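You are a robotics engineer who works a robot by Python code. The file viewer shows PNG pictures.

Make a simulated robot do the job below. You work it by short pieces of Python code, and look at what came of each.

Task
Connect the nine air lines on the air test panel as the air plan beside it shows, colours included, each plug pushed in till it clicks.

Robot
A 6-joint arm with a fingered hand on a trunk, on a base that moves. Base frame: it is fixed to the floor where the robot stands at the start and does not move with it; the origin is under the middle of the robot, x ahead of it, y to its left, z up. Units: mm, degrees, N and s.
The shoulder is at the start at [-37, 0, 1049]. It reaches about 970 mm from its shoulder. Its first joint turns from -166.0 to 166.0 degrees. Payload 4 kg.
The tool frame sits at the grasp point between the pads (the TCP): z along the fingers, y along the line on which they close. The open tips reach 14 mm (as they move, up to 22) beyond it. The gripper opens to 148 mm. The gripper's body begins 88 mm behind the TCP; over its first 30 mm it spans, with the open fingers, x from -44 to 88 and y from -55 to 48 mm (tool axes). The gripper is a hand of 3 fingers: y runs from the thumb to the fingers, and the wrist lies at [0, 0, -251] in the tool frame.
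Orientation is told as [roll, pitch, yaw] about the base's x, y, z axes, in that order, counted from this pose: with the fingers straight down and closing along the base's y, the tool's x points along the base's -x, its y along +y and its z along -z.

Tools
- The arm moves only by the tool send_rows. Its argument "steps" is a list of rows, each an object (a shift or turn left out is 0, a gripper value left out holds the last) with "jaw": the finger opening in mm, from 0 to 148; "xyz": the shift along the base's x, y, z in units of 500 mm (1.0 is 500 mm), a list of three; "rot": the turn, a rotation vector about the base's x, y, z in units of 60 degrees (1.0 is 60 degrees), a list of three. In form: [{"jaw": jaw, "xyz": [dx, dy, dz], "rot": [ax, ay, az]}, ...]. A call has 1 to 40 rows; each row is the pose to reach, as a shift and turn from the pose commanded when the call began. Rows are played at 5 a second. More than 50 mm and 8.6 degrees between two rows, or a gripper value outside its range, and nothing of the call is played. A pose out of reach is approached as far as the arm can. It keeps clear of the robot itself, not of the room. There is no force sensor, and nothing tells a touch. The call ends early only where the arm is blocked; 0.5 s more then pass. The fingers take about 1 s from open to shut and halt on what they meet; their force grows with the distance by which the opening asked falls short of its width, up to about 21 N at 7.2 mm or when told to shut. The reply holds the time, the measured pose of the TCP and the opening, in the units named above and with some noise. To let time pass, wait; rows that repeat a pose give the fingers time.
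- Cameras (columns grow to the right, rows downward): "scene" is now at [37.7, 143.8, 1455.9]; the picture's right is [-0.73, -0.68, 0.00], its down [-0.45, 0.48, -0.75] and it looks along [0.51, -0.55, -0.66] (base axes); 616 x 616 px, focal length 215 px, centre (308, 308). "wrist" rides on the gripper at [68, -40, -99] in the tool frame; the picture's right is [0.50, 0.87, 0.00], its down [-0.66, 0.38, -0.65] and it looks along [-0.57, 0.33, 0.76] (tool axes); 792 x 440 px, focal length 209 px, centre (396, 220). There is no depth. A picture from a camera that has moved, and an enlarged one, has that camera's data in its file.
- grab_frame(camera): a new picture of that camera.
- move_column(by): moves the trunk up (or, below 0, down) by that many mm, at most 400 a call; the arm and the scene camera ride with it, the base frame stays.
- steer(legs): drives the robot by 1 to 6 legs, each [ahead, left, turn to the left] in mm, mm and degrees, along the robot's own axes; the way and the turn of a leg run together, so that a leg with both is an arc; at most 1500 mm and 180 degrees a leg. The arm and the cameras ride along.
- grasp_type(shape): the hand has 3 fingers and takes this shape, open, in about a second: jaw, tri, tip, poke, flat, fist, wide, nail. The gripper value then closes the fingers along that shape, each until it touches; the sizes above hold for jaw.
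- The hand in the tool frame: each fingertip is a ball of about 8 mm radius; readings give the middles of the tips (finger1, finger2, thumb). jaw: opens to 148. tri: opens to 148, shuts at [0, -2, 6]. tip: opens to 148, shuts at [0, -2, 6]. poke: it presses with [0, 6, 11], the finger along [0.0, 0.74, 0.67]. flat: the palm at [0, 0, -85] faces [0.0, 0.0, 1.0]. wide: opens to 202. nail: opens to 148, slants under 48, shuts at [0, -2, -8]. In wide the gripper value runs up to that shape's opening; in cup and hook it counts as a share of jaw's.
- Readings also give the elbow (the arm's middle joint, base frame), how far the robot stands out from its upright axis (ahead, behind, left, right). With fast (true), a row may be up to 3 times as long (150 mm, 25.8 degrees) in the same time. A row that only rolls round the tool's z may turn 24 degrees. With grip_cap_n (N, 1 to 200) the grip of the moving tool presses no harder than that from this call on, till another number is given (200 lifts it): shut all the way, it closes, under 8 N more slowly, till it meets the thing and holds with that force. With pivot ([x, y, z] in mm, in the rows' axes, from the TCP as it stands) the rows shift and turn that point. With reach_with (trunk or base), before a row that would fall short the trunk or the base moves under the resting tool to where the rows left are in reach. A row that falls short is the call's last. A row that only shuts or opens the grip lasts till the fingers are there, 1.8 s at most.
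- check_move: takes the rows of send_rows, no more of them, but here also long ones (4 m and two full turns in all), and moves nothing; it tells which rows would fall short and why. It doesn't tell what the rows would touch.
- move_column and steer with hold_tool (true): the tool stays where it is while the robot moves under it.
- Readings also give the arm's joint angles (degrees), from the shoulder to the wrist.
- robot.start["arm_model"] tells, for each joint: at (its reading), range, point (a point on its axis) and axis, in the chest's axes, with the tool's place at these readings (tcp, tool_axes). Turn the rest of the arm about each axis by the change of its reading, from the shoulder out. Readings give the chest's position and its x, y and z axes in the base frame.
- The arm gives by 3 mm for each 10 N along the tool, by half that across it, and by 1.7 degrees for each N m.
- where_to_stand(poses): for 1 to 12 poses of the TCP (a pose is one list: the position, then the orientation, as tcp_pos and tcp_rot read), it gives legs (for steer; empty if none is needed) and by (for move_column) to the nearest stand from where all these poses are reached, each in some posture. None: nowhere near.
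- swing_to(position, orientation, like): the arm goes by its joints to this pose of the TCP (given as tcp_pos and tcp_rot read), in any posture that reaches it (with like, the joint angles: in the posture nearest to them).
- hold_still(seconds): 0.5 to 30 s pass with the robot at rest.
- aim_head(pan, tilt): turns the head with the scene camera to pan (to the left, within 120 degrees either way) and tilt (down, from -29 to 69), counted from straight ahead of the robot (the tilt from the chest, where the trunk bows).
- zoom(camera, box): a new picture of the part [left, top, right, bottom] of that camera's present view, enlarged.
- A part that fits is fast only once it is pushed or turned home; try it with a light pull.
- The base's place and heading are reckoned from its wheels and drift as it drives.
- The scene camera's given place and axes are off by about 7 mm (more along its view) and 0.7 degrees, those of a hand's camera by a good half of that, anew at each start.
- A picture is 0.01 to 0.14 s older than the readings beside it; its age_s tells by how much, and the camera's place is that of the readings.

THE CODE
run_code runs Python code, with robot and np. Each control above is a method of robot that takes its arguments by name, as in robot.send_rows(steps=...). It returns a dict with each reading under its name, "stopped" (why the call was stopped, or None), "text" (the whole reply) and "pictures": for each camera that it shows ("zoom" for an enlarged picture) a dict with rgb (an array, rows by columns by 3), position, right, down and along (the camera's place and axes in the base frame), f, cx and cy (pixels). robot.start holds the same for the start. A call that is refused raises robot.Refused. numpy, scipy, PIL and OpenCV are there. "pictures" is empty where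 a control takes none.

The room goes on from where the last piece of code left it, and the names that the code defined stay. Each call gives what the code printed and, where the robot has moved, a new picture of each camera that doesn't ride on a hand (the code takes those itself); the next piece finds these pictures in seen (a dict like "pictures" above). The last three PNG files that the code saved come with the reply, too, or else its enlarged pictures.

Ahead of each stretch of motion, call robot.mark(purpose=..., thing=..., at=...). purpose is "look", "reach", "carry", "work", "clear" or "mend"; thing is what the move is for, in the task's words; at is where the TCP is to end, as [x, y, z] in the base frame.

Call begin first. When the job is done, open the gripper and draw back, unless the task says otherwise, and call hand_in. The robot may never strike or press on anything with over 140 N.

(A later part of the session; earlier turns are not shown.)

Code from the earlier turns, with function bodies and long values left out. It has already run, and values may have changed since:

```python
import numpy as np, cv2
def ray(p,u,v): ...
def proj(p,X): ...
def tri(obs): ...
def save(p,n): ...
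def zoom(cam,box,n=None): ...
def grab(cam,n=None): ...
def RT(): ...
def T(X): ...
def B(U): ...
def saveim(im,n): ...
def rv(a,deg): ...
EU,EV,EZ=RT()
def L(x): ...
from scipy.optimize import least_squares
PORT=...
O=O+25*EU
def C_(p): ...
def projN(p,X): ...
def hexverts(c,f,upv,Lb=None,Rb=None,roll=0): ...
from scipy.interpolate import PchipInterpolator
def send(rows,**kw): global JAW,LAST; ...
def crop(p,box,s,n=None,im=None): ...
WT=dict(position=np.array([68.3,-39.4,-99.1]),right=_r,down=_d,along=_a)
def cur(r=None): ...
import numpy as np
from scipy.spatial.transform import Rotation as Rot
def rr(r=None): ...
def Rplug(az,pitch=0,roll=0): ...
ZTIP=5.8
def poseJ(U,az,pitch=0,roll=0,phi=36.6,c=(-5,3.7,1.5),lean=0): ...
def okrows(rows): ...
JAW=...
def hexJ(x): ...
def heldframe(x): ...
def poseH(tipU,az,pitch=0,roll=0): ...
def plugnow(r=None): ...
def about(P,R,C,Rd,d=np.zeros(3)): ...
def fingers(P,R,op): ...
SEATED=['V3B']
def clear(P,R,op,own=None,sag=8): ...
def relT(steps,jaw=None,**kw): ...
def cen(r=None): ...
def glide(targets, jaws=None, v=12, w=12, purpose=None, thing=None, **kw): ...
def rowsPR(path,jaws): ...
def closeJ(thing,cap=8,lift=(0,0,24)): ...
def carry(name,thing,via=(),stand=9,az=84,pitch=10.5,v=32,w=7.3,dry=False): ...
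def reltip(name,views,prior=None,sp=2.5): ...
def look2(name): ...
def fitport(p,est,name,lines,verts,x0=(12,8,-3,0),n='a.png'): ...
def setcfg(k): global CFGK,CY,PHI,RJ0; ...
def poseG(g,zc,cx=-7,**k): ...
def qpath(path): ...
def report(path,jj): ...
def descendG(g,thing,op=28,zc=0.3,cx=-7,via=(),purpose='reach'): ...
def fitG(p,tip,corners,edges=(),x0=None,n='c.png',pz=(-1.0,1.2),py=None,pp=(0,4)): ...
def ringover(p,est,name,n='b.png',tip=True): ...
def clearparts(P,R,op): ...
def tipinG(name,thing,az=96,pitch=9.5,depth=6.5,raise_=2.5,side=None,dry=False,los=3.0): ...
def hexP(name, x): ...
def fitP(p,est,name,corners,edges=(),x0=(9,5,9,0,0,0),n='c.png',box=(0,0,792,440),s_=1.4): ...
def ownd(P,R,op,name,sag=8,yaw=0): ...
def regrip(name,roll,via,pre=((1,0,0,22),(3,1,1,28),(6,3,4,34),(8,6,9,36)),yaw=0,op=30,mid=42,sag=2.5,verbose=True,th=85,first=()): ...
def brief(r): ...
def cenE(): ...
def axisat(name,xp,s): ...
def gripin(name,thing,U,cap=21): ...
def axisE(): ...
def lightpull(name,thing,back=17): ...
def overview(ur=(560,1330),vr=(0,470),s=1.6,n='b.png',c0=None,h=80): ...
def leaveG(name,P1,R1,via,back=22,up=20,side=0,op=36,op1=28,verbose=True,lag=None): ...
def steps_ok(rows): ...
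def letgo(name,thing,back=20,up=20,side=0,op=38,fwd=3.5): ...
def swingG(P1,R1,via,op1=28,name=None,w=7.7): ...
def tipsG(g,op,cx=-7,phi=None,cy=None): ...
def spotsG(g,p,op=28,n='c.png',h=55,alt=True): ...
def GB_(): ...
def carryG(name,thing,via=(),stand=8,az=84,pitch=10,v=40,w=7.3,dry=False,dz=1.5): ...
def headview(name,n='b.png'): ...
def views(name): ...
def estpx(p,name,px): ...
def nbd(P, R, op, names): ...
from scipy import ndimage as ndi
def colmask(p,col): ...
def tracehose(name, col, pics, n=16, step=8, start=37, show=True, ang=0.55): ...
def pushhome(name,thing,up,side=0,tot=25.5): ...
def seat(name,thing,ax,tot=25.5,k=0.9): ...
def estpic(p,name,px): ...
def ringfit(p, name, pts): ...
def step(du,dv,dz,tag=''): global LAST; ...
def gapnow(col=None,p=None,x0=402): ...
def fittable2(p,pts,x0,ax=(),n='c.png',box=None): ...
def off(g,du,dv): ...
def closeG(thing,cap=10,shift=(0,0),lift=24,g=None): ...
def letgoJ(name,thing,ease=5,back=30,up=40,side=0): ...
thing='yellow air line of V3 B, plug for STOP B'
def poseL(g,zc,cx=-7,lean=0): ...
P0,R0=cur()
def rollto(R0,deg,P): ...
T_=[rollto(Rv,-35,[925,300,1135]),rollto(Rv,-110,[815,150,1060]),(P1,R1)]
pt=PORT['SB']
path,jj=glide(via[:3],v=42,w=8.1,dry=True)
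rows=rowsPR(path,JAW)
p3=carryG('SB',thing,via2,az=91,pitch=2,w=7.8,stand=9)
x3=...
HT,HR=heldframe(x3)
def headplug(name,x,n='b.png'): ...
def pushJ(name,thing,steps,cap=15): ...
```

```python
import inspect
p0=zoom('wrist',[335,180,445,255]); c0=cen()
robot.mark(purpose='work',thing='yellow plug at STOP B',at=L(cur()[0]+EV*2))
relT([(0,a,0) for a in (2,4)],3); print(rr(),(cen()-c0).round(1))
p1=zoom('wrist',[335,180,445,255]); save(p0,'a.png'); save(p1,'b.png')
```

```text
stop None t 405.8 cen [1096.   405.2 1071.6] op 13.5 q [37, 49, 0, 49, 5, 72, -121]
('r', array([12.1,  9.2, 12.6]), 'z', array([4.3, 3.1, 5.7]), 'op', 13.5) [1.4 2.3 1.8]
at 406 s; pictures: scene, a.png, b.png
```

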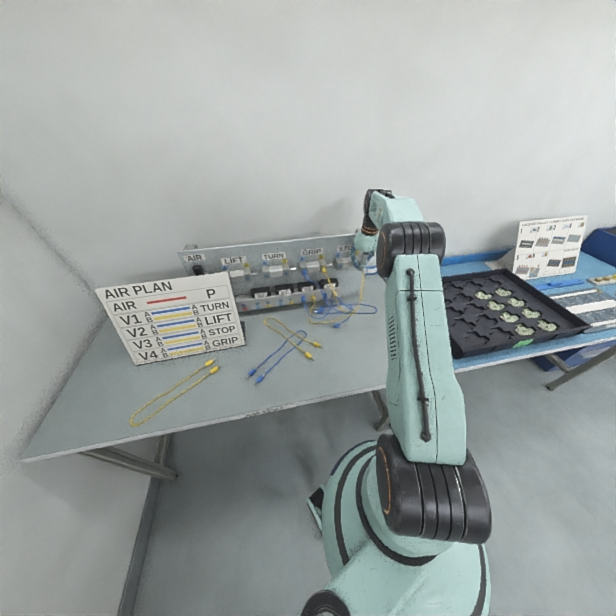

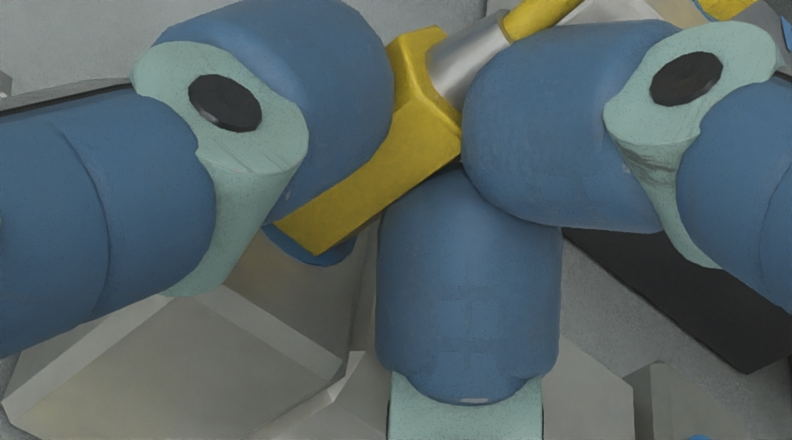

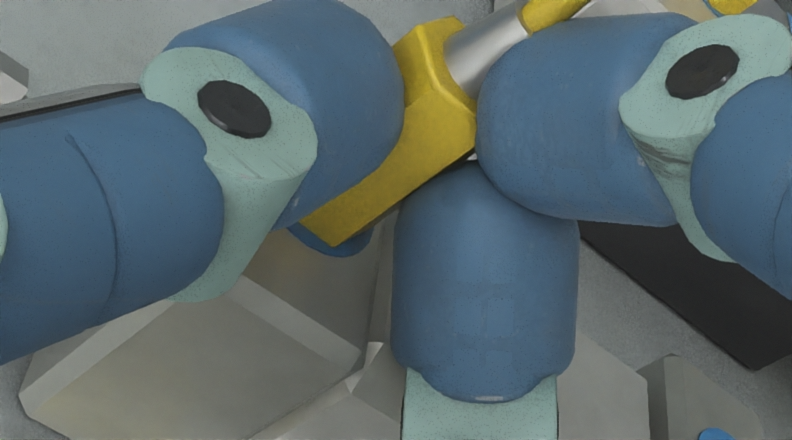

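```python
letgoJ('SB','yellow plug at STOP B',ease=7); SEATED.append('SB'); print(rr())
p=grab('wrist','a.png'); headview('SB')
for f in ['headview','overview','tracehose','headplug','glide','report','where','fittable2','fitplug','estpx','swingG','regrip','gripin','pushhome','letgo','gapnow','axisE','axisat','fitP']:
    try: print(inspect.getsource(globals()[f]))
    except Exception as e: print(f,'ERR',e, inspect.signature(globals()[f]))
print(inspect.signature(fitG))
```

```text
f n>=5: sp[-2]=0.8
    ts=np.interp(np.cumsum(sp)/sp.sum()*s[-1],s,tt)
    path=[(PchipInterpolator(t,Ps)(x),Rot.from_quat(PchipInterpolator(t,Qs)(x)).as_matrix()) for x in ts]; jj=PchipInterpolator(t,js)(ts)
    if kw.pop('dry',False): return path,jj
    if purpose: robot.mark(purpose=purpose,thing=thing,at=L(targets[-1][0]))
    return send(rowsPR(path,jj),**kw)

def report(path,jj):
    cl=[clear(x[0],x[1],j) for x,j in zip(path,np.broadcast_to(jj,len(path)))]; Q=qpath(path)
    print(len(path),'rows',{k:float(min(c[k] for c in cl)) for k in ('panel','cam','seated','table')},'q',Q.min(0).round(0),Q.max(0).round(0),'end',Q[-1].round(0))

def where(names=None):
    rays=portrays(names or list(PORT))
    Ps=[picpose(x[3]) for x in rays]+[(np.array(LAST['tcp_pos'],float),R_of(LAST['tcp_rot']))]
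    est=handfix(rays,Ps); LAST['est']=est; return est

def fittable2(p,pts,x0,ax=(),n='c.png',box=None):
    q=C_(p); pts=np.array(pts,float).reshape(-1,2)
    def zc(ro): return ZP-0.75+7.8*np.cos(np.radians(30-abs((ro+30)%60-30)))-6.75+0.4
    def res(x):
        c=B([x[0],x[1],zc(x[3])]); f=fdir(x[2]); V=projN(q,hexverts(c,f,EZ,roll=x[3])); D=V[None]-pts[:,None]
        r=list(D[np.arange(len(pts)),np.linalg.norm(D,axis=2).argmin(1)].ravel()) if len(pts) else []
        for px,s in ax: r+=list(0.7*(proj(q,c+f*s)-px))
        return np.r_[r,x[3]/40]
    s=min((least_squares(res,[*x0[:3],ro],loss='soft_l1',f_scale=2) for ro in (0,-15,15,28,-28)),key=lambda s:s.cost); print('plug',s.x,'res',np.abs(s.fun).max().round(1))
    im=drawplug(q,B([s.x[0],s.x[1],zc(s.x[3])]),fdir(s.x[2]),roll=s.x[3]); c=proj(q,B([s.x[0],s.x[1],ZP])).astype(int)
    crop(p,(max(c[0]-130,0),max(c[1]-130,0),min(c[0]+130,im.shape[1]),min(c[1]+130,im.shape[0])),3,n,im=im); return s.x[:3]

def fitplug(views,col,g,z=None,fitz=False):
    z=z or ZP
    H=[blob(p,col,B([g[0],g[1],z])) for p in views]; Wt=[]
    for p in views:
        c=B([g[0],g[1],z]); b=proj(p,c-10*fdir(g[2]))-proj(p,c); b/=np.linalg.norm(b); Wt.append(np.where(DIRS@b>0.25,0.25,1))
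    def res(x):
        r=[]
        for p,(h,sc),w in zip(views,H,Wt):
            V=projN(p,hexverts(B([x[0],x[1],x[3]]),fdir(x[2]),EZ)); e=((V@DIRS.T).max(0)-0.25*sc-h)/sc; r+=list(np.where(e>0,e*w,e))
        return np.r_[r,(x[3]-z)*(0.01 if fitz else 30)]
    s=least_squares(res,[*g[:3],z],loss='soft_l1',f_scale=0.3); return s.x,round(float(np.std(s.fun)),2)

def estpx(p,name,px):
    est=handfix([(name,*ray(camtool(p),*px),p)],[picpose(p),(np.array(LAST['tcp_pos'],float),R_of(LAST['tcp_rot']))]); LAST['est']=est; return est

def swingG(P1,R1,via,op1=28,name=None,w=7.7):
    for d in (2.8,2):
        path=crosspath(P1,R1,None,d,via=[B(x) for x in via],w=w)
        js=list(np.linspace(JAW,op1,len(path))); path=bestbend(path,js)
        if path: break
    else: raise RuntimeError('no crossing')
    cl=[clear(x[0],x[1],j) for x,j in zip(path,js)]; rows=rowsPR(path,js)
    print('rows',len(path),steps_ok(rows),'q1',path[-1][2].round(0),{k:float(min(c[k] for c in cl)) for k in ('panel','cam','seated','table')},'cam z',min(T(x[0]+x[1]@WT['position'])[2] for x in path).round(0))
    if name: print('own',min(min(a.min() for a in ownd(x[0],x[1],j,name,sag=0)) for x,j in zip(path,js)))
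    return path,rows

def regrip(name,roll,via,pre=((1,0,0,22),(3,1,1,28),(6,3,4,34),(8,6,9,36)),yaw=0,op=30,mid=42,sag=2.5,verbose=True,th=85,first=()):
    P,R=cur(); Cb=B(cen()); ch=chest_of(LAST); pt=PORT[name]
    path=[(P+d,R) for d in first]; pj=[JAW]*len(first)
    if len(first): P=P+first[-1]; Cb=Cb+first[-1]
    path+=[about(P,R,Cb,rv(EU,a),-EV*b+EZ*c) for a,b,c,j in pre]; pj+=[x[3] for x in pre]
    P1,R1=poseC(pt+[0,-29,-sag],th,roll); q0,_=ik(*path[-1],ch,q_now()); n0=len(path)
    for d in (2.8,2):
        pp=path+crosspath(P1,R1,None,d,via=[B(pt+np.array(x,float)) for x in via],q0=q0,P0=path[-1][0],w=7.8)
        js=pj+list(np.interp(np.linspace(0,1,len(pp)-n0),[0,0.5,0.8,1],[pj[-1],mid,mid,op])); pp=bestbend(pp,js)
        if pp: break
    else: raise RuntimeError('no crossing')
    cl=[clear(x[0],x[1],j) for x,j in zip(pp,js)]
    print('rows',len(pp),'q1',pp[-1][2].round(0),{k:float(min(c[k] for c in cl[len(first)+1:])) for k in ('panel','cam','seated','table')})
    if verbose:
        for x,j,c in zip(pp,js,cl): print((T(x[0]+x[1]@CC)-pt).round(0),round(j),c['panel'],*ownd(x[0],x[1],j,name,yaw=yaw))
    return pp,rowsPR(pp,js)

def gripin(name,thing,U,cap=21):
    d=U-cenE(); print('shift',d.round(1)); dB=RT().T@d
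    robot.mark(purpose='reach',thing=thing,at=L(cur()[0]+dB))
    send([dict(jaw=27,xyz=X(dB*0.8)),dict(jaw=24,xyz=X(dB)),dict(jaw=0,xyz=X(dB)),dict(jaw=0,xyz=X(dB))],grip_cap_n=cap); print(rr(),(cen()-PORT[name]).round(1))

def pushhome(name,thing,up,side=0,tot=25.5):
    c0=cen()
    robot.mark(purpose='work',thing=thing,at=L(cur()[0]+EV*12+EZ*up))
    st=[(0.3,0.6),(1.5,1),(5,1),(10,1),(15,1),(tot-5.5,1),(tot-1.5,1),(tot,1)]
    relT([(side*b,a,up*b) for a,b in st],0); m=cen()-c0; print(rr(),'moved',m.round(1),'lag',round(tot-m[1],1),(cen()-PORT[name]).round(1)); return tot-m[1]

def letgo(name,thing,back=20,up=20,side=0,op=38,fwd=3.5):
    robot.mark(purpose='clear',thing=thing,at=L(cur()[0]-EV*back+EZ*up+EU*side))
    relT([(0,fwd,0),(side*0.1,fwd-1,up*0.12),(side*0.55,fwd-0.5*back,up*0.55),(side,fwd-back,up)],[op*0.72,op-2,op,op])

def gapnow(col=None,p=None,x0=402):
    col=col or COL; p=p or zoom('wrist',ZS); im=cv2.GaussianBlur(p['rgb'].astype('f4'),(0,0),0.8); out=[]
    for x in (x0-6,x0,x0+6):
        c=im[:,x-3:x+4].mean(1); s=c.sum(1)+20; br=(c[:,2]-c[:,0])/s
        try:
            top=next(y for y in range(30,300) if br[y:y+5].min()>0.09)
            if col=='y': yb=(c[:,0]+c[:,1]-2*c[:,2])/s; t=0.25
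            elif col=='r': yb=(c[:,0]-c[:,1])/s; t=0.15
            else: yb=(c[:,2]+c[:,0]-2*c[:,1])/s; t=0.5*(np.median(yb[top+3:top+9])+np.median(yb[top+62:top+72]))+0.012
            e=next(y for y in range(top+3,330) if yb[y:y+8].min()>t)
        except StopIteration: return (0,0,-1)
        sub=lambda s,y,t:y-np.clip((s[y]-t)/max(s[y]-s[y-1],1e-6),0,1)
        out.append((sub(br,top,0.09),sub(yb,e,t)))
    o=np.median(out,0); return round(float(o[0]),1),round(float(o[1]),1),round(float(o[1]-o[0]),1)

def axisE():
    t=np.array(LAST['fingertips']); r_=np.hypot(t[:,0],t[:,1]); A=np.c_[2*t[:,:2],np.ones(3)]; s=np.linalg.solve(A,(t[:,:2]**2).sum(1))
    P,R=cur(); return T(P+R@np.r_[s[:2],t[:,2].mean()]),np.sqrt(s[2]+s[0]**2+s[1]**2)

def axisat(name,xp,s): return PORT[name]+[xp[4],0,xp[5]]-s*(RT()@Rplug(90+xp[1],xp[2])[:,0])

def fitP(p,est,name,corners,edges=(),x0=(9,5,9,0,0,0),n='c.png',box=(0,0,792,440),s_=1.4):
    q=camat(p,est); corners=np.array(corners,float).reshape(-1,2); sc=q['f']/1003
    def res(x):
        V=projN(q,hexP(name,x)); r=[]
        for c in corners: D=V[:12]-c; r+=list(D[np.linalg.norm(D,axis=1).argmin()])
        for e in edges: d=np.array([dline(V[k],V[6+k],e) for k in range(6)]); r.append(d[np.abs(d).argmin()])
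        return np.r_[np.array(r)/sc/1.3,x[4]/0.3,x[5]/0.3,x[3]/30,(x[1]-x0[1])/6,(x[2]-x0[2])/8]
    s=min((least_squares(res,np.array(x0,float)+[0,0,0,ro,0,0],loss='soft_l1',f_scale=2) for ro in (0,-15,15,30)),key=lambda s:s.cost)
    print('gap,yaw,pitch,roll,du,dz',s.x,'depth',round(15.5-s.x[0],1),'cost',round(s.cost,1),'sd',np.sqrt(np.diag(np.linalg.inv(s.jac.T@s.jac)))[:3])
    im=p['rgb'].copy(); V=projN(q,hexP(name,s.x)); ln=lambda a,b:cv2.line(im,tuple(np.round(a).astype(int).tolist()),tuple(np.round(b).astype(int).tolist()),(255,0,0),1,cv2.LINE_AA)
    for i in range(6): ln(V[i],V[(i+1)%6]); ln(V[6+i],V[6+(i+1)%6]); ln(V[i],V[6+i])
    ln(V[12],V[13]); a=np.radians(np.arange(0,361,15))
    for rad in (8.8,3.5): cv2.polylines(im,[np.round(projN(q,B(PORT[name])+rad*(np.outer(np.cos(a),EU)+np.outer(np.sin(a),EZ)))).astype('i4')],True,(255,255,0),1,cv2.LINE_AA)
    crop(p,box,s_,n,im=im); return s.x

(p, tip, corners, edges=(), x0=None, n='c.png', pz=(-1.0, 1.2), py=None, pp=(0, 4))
at 407 s; pictures: scene, a.png, b.png
```

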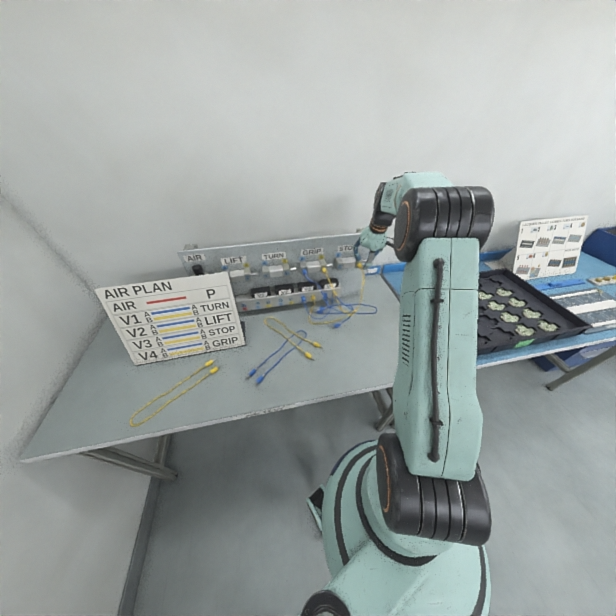

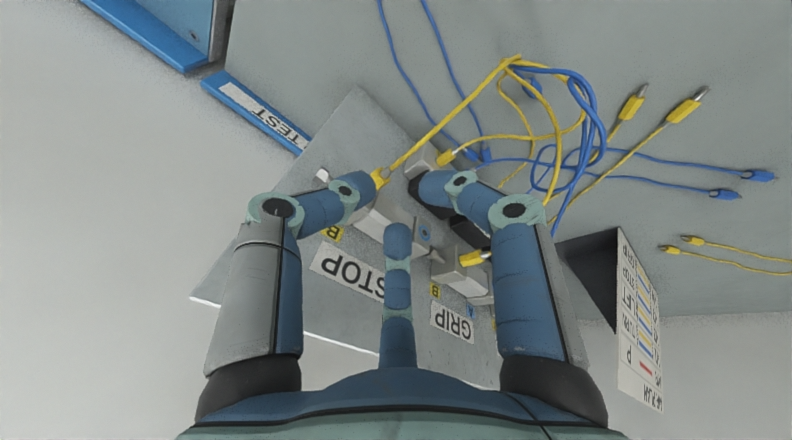

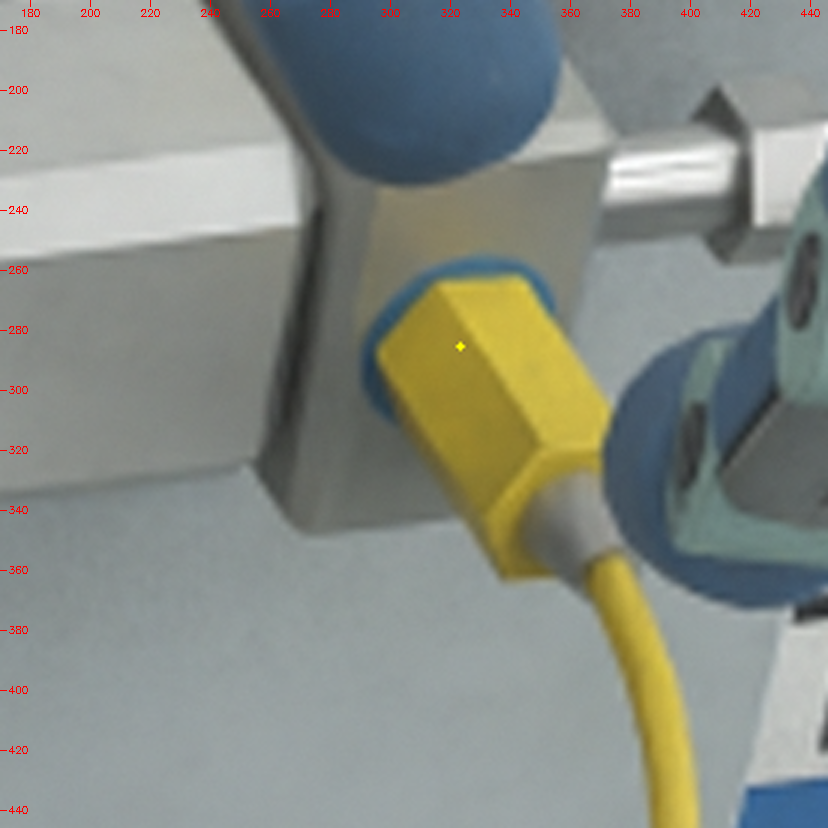

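```python
pw=zoom('wrist',[440,30,660,250],'a.png')
ps=zoom('scene',[285,250,390,355]); crop(ps,(0,0,616,616),1.6,'b.png')
print(pw['rgb'].shape)
```

```text
(targets, jaws=None, v=12, w=12, purpose=None, thing=None, **kw)
(440, 792, 3)
at 407 s; pictures: a.png, b.png
```

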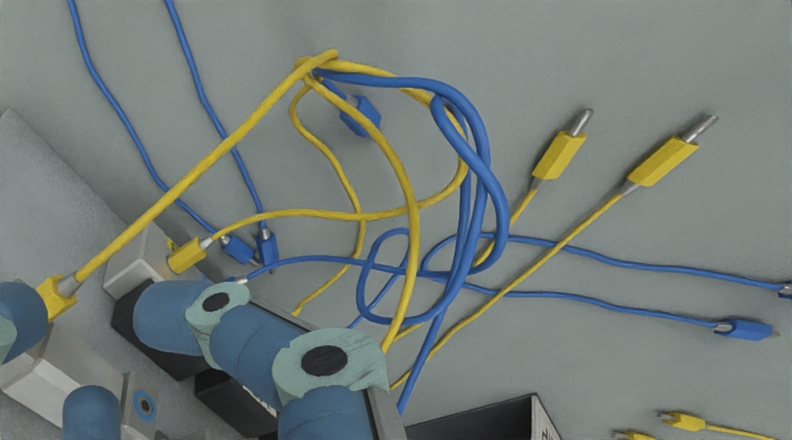

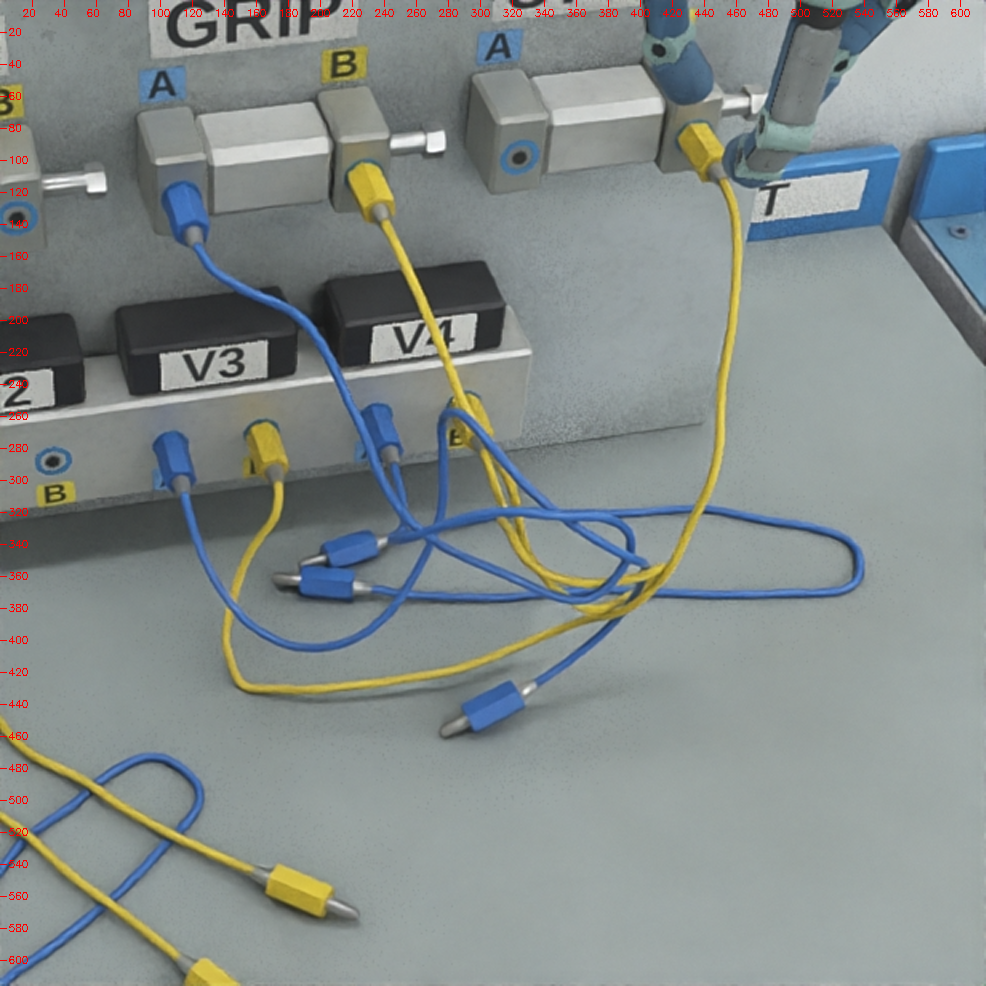

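```python
pw2=zoom('wrist',[480,40,620,160],'a.png')
ps2=zoom('scene',[325,295,365,335]); crop(ps2,(0,0,616,616),1.5,'b.png')
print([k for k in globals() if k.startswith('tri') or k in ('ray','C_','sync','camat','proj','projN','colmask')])
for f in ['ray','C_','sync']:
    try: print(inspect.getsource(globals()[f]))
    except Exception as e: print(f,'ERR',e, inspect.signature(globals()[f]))
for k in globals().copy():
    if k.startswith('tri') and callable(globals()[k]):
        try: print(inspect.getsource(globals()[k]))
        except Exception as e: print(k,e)
```

```text
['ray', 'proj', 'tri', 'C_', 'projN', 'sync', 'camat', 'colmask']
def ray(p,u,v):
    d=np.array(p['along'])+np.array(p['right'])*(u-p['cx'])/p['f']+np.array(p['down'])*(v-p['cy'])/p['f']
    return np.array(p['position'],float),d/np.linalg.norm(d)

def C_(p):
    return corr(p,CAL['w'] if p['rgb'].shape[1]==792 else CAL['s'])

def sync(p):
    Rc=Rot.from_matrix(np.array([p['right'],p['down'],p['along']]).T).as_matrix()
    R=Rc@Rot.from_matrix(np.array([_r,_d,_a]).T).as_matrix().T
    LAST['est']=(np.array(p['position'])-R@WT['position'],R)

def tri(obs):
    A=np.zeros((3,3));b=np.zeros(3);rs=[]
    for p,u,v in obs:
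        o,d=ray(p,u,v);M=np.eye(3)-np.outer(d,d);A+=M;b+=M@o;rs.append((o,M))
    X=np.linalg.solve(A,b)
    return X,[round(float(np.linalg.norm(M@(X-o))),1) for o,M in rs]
at 407 s; pictures: a.png, b.png
```

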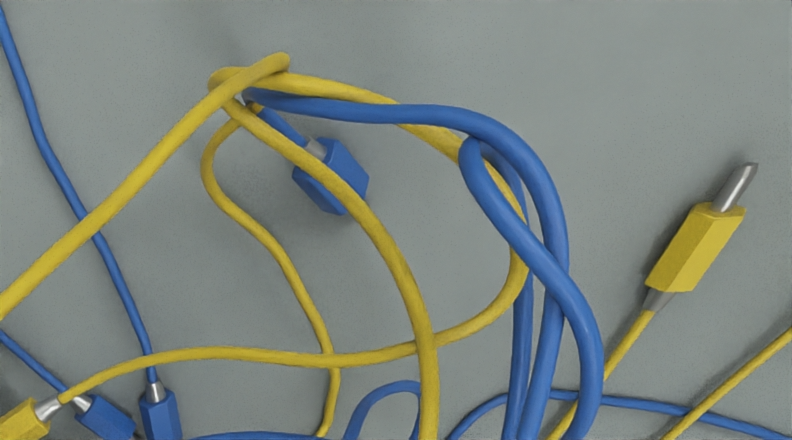

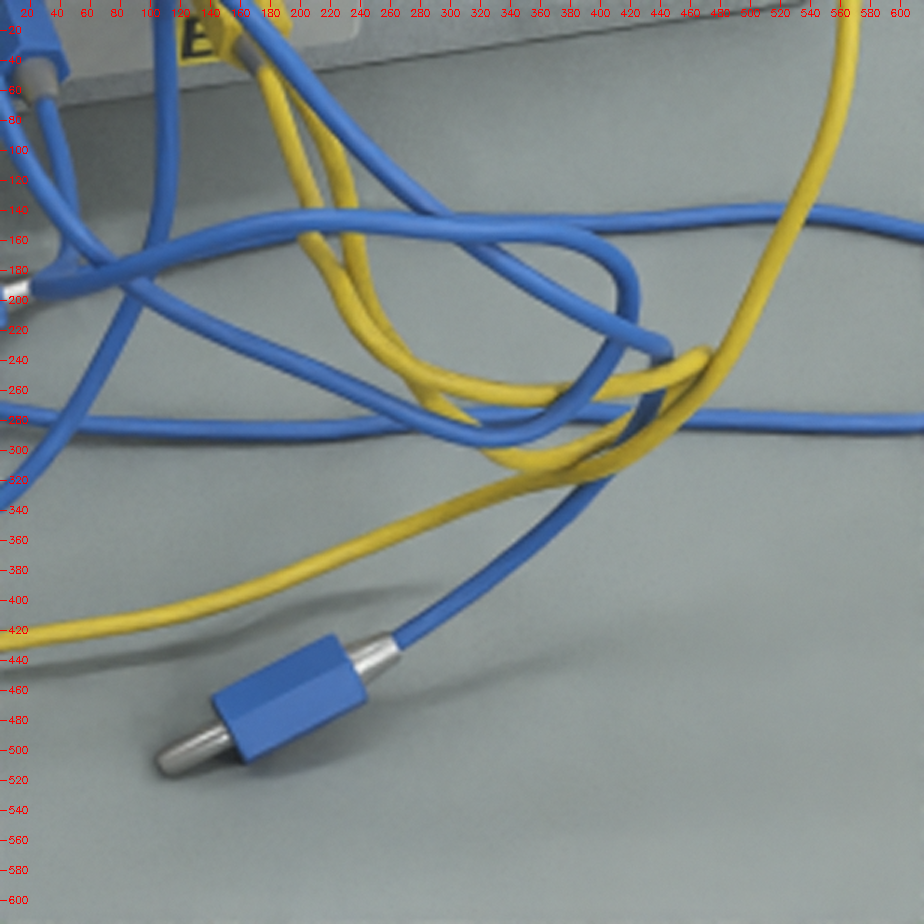

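```python
qs,qw=C_(ps2),C_(pw2)
def tr(a,b,qs=qs,qw=qw):
    X_,e=tri([(qs,*a),(qw,*b)]); return T(X_).round(1),e
print('ferrule end',tr((265,432),(308,145)))
print('body rear',tr((232,447),(324,163)))
print('body front',tr((152,485),(335,186)))
def onz(q,px,z):
    o,d=ray(q,*px); return T(o+d*(z-o[2])/d[2])
print('nose tip on table',onz(qs,(110,511),853))
print('B3 apex',tr((442,235),(250,95)))
print('Y4 apex',tr((468,238),(215,75)))
print('B4 apex',tr((420,195),(468,150)))
pics=[C_(ps),C_(pw)]
print('cams',T(qs['position']).round(0),T(qw['position']).round(0), 'hand',cen().round(0))
```

```text
ferrule end (array([1005.1,  288.8,  872.3]), [1.4, 1.4])
body rear (array([995.2, 287.2, 870.2]), [1.5, 1.5])
body front (array([976. , 288.8, 854.7]), [0.7, 0.7])
nose tip on table [962. 284. 853.]
B3 apex (array([1051.9,  296.4,  931.6]), [0.5, 0.5])
Y4 apex (array([1061.1,  300.4,  925.1]), [0.3, 0.3])
B4 apex (array([1027.5,  267.5,  980.3]), [0.0, 0.0])
cams [ 744. -273. 1565.] [1149.  293. 1199.] hand [1095.  375. 1112.]
at 407 s; pictures: none, as the robot has not moved
```

```python
pw=zoom('wrist',[400,30,690,260]); ps=zoom('scene',[290,250,385,345]); pics=[C_(ps),C_(pw)]
save(pw,'a.png'); crop(ps,(0,0,616,616),1.6,'b.png'); print(pw['f'],pw['cx'],pw['cy'])
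```

```text
399.4 111.0 363.5
at 407 s; pictures: a.png, b.png
```

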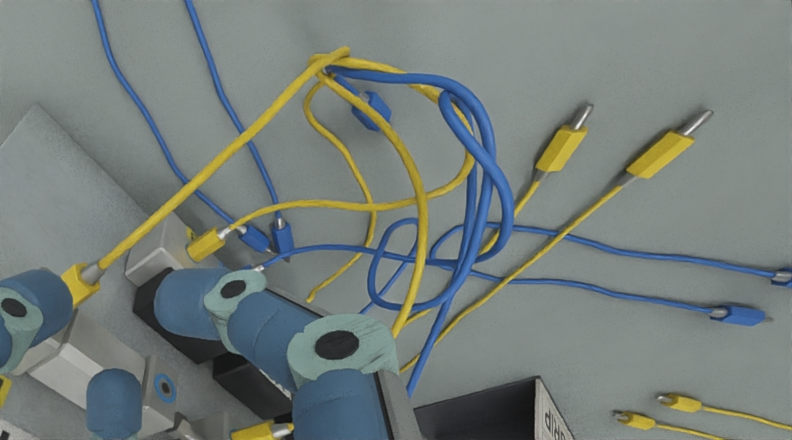

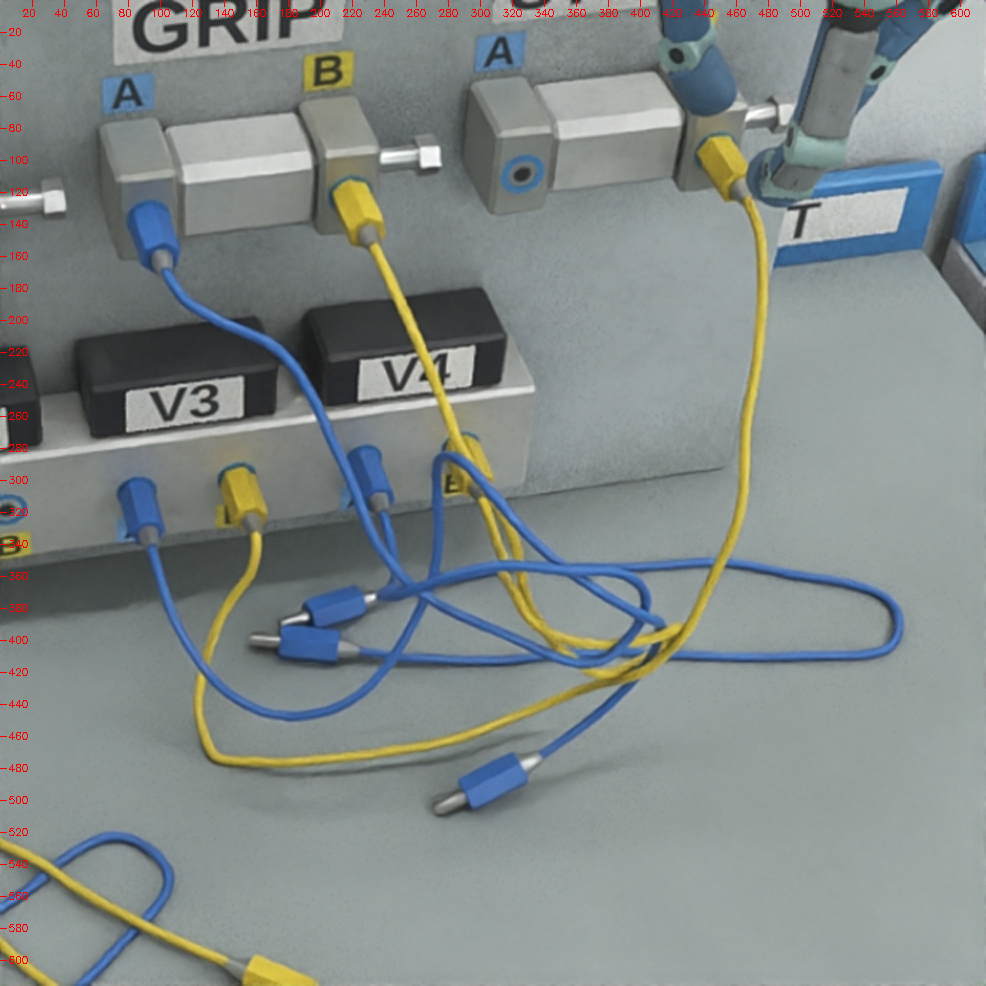

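```python
def dens(P,st=2.):
    P=np.array(P,float); s=np.r_[0,np.cumsum(np.linalg.norm(np.diff(P,axis=0),axis=1))]
    return PchipInterpolator(s,P)(np.linspace(0,s[-1],int(s[-1]/st)+2))
def recon(qa,A,qb,Bq,step=12):
    A=dens(A);Bq=dens(Bq)
    ra=np.array([ray(qa,*x)[1] for x in A]); rb=np.array([ray(qb,*x)[1] for x in Bq]); oa=np.array(qa['position']); ob=np.array(qb['position']); w=oa-ob
    b=ra@rb.T; d=(ra@w)[:,None]; e=(rb@w)[None]; s=(b*e-d)/(1-b*b); t=(e-b*d)/(1-b*b)
    Xa=oa+s[...,None]*ra[:,None]; Xb=ob+t[...,None]*rb[None]; Cc=np.linalg.norm(Xa-Xb,axis=2); Xm=0.3*Xa+0.7*Xb
    n,m=Cc.shape; D=np.full((n,m),1e9); D[0,0]=0; K=np.zeros((n,m),int)
    for i in range(n):
        for j in range(m):
            if i==j==0: continue
            o=[(D[i-a,j-c]+np.linalg.norm(Xm[i,j]-Xm[i-a,j-c])*(1+0.6*Cc[i,j]),k) for k,(a,c) in enumerate(((1,1),(1,0),(0,1))) if i>=a and j>=c]
            D[i,j],K[i,j]=min(o)
    i,j=n-1,m-1; out=[]; er=[]
    while i or j:
        out.append(Xm[i,j]); er.append(Cc[i,j]); a,c=((1,1),(1,0),(0,1))[K[i,j]]; i-=a; j-=c
    U=np.array([T(x) for x in out[::-1]]); U=ndi.gaussian_filter1d(U,3,axis=0,mode='nearest'); s=np.r_[0,np.cumsum(np.linalg.norm(np.diff(U,axis=0),axis=1))]
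    print('len',s[-1].round(0),'err',np.mean(er).round(1),np.max(er).round(1))
    return np.array([np.interp(np.arange(0,s[-1],step),s,U[:,k]) for k in range(3)]).T
qs,qw=pics
H={}
H['Y3']=recon(qs,[(467,125),(476,160),(475,220),(467,270),(462,320),(448,355),(428,395),(405,418),(360,432),(310,452),(260,467),(200,475),(150,476),(133,472),(124,440),(130,405),(145,375)],qw,[(103,263),(150,220),(200,175),(250,130),(295,85),(320,64),(347,50),(335,62),(318,80),(308,100),(315,120),(340,145),(360,180),(372,210),(370,240),(350,265),(320,288),(310,300)])
H['B3']=recon(qs,[(100,375),(115,410),(135,432),(160,444),(185,447),(215,441),(240,420),(258,390),(270,360),(273,320),(274,292),(281,284),(295,292),(315,320),(345,352),(385,378),(412,390),(410,408),(398,428),(370,452),(338,473)],qw,[(330,70),(400,78),(455,85),(480,115),(492,160),(485,200),(470,250),(445,295),(410,308),(380,300),(372,265),(385,230),(405,220),(415,235),(405,268),(365,310)][::-1]+[(340,82),(360,97)])
H['B4']=recon(qs,[(170,215),(190,237),(208,275),(225,320),(240,350),(260,370),(300,390),(340,408),(362,415),(385,408),(402,388),(400,365),(380,356),(340,354),(300,354),(270,364),(245,370),(246,350),(240,320)],qw,[(412,393),(435,335),(455,285),(470,235),(472,180),(472,135),(460,108),(447,95),(445,110),(460,135),(490,165),(506,200),(505,235),(490,255),(450,263),(400,257),(350,249),(300,252),(265,265)])
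H['Y4']=recon(qs,[(278,252),(295,290),(315,320),(325,350),(330,380),(345,398),(380,402),(410,397),(425,392),(410,408),(385,422),(365,420),(345,400),(325,375),(312,345),(300,312)],qw,[(397,335),(415,290),(424,230),(418,180),(395,130),(355,97),(325,76),(313,60),(345,61),(390,70),(420,85),(450,105),(468,140),(468,170),(450,188),(410,202),(370,207),(310,203),(265,210),(232,228)])
def plot3(H,extra=(),n='c.png',ur=(820,1140),vr=(180,440),zr=(840,1110),s=1.9):
    w=int((ur[1]-ur[0])*s); h1=int((vr[1]-vr[0])*s); h2=int((zr[1]-zr[0])*s)
    im=np.full((h1+h2,w+h1,3),255,'u1')
    f=[lambda U:np.c_[(U[:,0]-ur[0])*s,(vr[1]-U[:,1])*s],lambda U:np.c_[(U[:,0]-ur[0])*s,h1+(zr[1]-U[:,2])*s],lambda U:np.c_[w+(U[:,1]-vr[0])*s,h1+(zr[1]-U[:,2])*s]]
    for u in range(-100,1400,50):
        if ur[0]<=u<=ur[1]: x=int((u-ur[0])*s); cv2.line(im,(x,0),(x,h1+h2),(225,225,225)); cv2.putText(im,str(u),(x,12),0,0.4,(0,0,0))
        if vr[0]<=u<=vr[1]: y=int((vr[1]-u)*s); cv2.line(im,(0,y),(w,y),(225,225,225)); cv2.putText(im,str(u),(0,y),0,0.4,(0,0,0)); x=w+int((u-vr[0])*s); cv2.line(im,(x,h1),(x,h1+h2),(225,225,225)); cv2.putText(im,str(u),(x,h1+12),0,0.4,(0,0,0))
        if zr[0]<=u<=zr[1]: y=h1+int((zr[1]-u)*s); cv2.line(im,(0,y),(w+h1,y),(225,225,225)); cv2.putText(im,str(u),(0,y),0,0.4,(0,0,0))
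    cols=[(230,160,0),(0,0,255),(0,170,220),(130,140,0),(200,0,200),(0,150,0),(120,60,0),(90,90,90)]
    for k,(nm,U) in enumerate(H.items()):
        for g in f: cv2.polylines(im,[np.round(g(U)).astype('i4')],False,cols[k%8],2,cv2.LINE_AA)
        cv2.putText(im,nm,(w+20,30+25*k),0,0.7,cols[k%8],2)
    for U in extra:
        for g in f: cv2.polylines(im,[np.round(g(np.array(U,float))).astype('i4')],False,(255,0,0),1,cv2.LINE_AA)
    saveim(im,n)
plot3(H,[[(962,284,853),(1005,289,873)]])
```

```text
len 483.0 err 0.4 12.0
len 490.0 err 0.7 7.3
len 435.0 err 1.0 23.3
len 423.0 err 0.3 1.9
at 407 s; pictures: c.png
```

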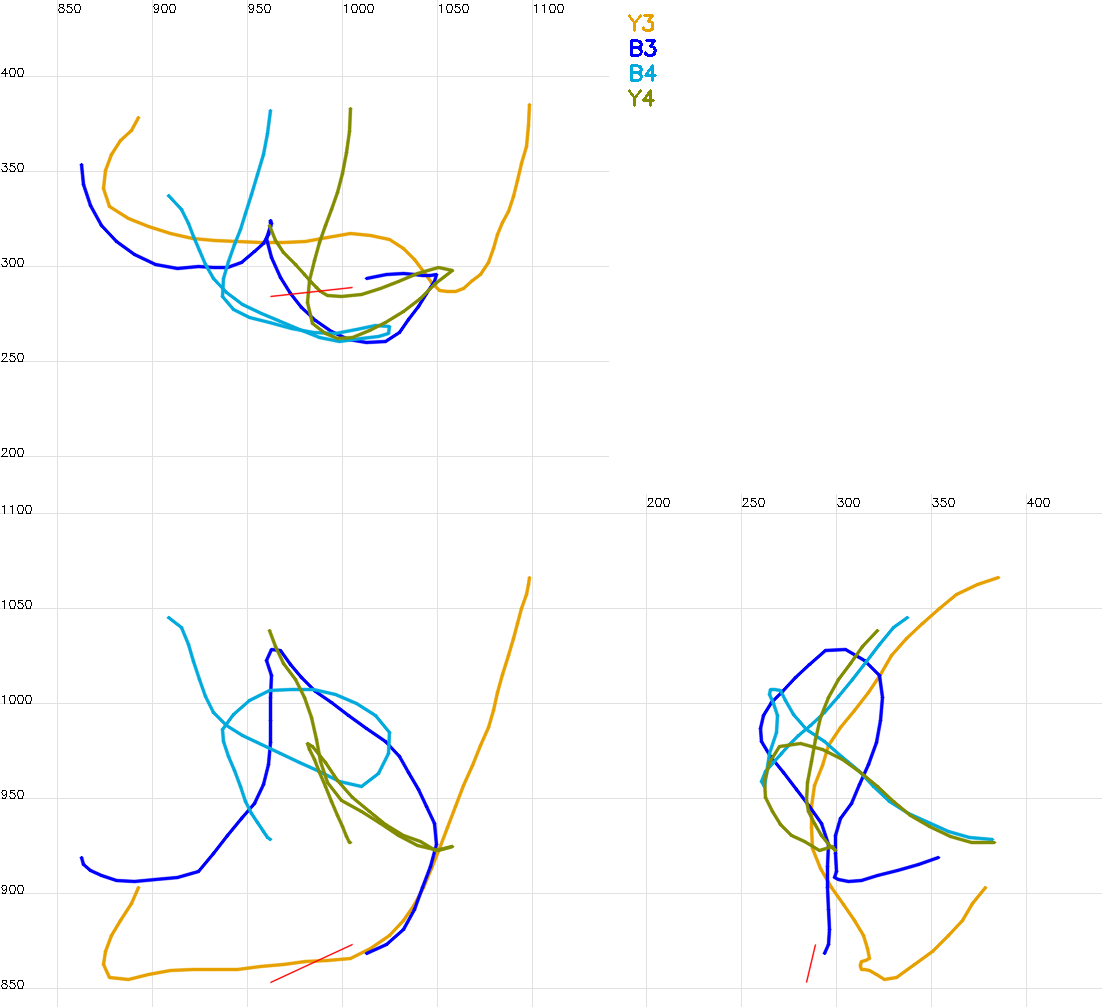

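```python
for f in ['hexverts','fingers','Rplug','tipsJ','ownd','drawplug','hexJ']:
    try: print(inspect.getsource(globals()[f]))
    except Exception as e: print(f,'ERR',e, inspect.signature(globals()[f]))
def fit3(views,x0,n=('a.png','b.png'),pri=None):
    # views: (camera, corner pixels, [(pixel, place along the axis)])
    def geo(x): return B(x[:3]),Rplug(x[3],x[4])
    def res(x):
        c,Rp=geo(x); r=[]
        for q,pts,ax in views:
            sc=q['f']/((c-q['position'])@q['along']); V=projN(q,hexverts(c,Rp[:,0],Rp[:,2],roll=x[5]))
            for p_ in pts: D=V-p_; r+=list(D[np.linalg.norm(D,axis=1).argmin()]/sc)
            for px,s in ax: r+=list((proj(q,c+Rp[:,0]*s)-px)/sc)
        return np.r_[r,x[5]/200,[] if pri is None else pri(x)]
    s=min((least_squares(res,[*x0,ro],loss='soft_l1',f_scale=1) for ro in (0,-15,15,28)),key=lambda s:s.cost); c,Rp=geo(s.x); print('plug',s.x.round(1),'res',np.abs(s.fun).max().round(1))
    for (q,_,_),nm in zip(views,n):
        im=q['rgb'].copy(); V=projN(q,hexverts(c,Rp[:,0],Rp[:,2],roll=s.x[5])); ln=lambda a,b:cv2.line(im,tuple(np.round(a).astype(int).tolist()),tuple(np.round(b).astype(int).tolist()),(255,0,0),1,cv2.LINE_AA)
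        for i in range(6): ln(V[i],V[(i+1)%6]); ln(V[6+i],V[6+(i+1)%6]); ln(V[i],V[6+i])
        ln(proj(q,c+28*Rp[:,0]),proj(q,c-21*Rp[:,0])); m=proj(q,c).astype(int)
        crop(q,(max(m[0]-130,0),max(m[1]-130,0),min(m[0]+130,im.shape[1]),min(m[1]+130,im.shape[0])),3,nm,im=im)
    return s.x
x3=fit3([(C_(ps2),[(141,465),(222,423),(243,466),(165,509)],[((110,511),26.5),((265,432),-21)]),(C_(pw2),[(292,172),(348,214),(369,179),(340,140)],[((308,145),-21)])],[986,288,863,185,-24])
```

```text
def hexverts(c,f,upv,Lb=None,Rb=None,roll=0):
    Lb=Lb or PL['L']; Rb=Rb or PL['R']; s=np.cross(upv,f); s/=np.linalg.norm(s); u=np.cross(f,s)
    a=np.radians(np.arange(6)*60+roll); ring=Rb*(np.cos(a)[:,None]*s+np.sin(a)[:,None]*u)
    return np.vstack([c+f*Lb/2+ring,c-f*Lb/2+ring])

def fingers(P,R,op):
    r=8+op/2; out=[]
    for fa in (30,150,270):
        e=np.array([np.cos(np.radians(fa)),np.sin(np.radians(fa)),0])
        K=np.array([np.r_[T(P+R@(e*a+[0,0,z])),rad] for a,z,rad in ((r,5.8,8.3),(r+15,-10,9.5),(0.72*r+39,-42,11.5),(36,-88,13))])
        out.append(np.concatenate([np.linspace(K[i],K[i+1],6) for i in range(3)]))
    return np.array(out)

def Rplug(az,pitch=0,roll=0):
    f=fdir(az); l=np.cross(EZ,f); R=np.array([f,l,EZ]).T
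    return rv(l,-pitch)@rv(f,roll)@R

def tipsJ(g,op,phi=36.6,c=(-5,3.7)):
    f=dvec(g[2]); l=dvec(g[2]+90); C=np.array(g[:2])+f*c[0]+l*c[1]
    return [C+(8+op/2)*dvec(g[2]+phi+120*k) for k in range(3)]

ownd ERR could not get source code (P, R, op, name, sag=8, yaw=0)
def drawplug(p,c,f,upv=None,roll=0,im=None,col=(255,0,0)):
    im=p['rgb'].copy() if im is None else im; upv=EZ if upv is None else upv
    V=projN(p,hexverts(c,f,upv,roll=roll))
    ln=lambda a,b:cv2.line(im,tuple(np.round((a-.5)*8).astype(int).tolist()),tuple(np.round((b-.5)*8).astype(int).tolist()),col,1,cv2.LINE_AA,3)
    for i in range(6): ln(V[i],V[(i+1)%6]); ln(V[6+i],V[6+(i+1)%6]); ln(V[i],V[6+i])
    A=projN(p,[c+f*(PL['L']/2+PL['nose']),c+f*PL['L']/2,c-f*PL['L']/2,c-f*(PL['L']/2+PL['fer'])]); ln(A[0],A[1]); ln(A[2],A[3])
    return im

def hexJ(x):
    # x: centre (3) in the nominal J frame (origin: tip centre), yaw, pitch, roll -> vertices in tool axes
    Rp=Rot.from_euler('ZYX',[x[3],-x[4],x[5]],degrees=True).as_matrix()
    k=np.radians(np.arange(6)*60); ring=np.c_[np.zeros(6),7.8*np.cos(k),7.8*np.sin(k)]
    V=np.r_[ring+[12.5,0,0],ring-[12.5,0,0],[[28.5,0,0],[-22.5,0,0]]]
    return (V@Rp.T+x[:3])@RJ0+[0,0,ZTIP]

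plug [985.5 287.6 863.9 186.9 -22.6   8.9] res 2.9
at 407 s; pictures: a.png, b.png
```

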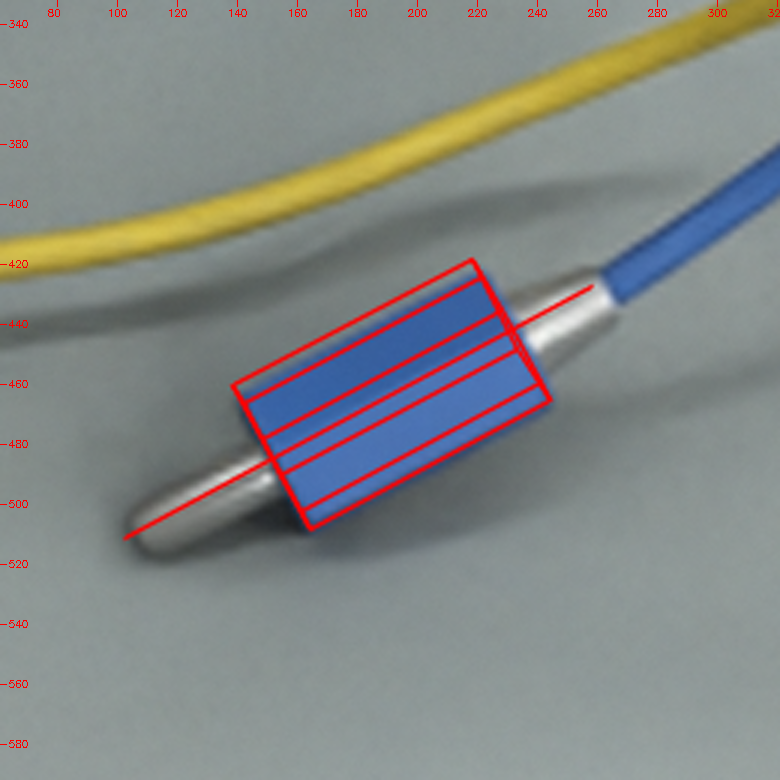

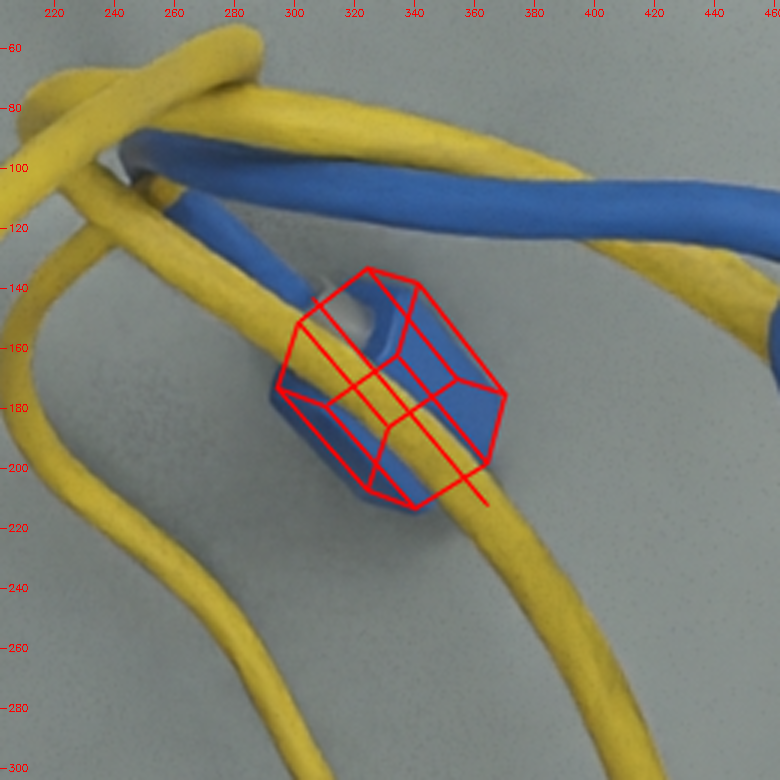

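```python
def hoseclear(P,R,op,H):
    F=fingers(P,R,op).reshape(-1,4); cam=T(P+R@WT['position']); out={}
    for k,U in H.items():
        U=dens(U,3); df=(np.linalg.norm(U[:,None]-F[None,:,:3],axis=2)-F[None,:,3]).min()-2
        t=(U@RT()+O-P)@R; r_=np.hypot(t[:,0],t[:,1])-48; dz=np.maximum(t[:,2]+85,-260-t[:,2])
        dp=np.where((r_<0)&(dz<0),np.maximum(r_,dz),np.hypot(np.maximum(r_,0),np.maximum(dz,0))).min()-2
        out[k]=(int(df),int(dp),int(np.linalg.norm(U-cam,axis=1).min()-22))
    return out
def poseS(x,roll,zc=0.5,cx=-6.3,pitch=None,dy=0): return poseJ(x[:3],x[3],x[4] if pitch is None else pitch,roll,phi=PHI,c=(cx,CY+dy,zc))
for k in 'DB':
    setcfg(k)
    for roll in (0,-15,-25,-35,-45):
        P,R=poseS(x3,roll); ax=RT()@(-R[:,2])
        F=fingers(P,R,13.5); F2=fingers(P,R,27)
        print(k,roll,'axis',ax.round(2),'tips z',F[:,0,2].round(1),F2[:,0,2].round(1),'table',clear(P,R,27)['table'],'cam',T(P+R@WT['position']).round(0),hoseclear(P,R,27,H))
setcfg('B')
```

```text
D 0 axis [-0.4 -0.1  0.9] tips z [866.1 862.2 872. ] [865.8 860.2 874.4] table 1.9 cam [1014.  247.  988.] {'Y3': (-4, 61, 49), 'B3': (-2, -15, -9), 'B4': (13, -45, 0), 'Y4': (-11, -15, 12)}
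D -15 axis [-0.3 -0.3  0.9] tips z [863.5 865.2 874.3] [861.6 864.1 877.3] table 3.3 cam [1023.  222.  974.] {'Y3': (0, 59, 56), 'B3': (-10, 0, 16), 'B4': (1, -27, 19), 'Y4': (-13, -15, 27)}
D -25 axis [-0.3 -0.5  0.8] tips z [861.8 867.1 875.7] [858.9 866.6 879.1] table 0.6 cam [1030.  209.  962.] {'Y3': (2, 61, 63), 'B3': (-2, 8, 33), 'B4': (-12, -15, 33), 'Y4': (-11, -9, 38)}
D -35 axis [-0.2 -0.6  0.8] tips z [860.3 868.8 877. ] [856.4 868.8 880.8] table -1.9 cam [1037.  197.  947.] {'Y3': (4, 63, 69), 'B3': (5, 19, 50), 'B4': (-8, -4, 48), 'Y4': (-11, -1, 50)}
D -45 axis [-0.2 -0.7  0.7] tips z [858.9 870.3 878.1] [854.2 870.8 882.2] table -5.4 cam [1045.  189.  931.] {'Y3': (7, 66, 76), 'B3': (6, 29, 66), 'B4': (1, 8, 62), 'Y4': (-9, 10, 62)}
B 0 axis [-0.4 -0.1  0.9] tips z [872.  862.2 866.1] [874.4 860.2 865.8] table 1.9 cam [1004.  333.  988.] {'Y3': (-3, 60, 56), 'B3': (-5, -12, 21), 'B4': (-8, -46, 43), 'Y4': (-9, -16, 13)}
B -15 axis [-0.3 -0.3  0.9] tips z [869.7 859.2 868.7] [871.4 856.2 870. ] table -2.1 cam [1004.  305.  995.] {'Y3': (0, 60, 48), 'B3': (-10, 2, 17), 'B4': (0, -23, 15), 'Y4': (0, -13, 2)}
B -25 axis [-0.3 -0.5  0.8] tips z [868.2 857.3 870.4] [869.6 853.7 872.7] table -4.6 cam [1007.  285.  996.] {'Y3': (2, 61, 46), 'B3': (-2, 12, 0), 'B4': (8, -11, -4), 'Y4': (12, -6, 1)}
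B -35 axis [-0.2 -0.6  0.8] tips z [866.8 855.5 871.9] [867.8 851.3 875.1] table -7.0 cam [1010.  265.  993.] {'Y3': (5, 64, 46), 'B3': (3, 23, -16), 'B4': (13, -1, -16), 'Y4': (23, 2, 7)}
B -45 axis [-0.2 -0.7  0.7] tips z [865.6 853.9 873.2] [866.2 849.2 877.2] table -10.4 cam [1014.  247.  988.] {'Y3': (8, 67, 49), 'B3': (1, 34, -8), 'B4': (21, 12, 1), 'Y4': (28, 14, 12)}
at 407 s; pictures: none, as the robot has not moved
```

```python
setcfg('D')
Pg,Rg=poseS(x3,-35); ax=-Rg[:,2]
P0,R0=cur(); sl=Slerp([0,1],Rot.from_matrix([R0,Rg]))
def atc(U,R): return B(U)-R@np.array([0,0,ZTIP]),R
hov=(Pg-EV*48+EZ*30,Rg)
T_=[atc((1072,290,1125),sl(0.15).as_matrix()),atc((1025,205,1070),sl(0.55).as_matrix()),atc((992,195,965),sl(0.92).as_matrix()),hov]
path,jj=glide(T_,[32,32,30,30],v=38,w=7.3,dry=True); report(path,jj)
for x,j in zip(path,jj): print(T(x[0]).round(0),hoseclear(x[0],x[1],j,H))
rows=rowsPR(path,jj); print(okrows(rows))
```

```text
Traceback (most recent call last):
  File "code290", line 3, in <module>
    P0,R0=cur(); sl=Slerp([0,1],Rot.from_matrix([R0,Rg]))
                    ^^^^^
NameError: name 'Slerp' is not defined
at 407 s; pictures: none, as the robot has not moved
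```

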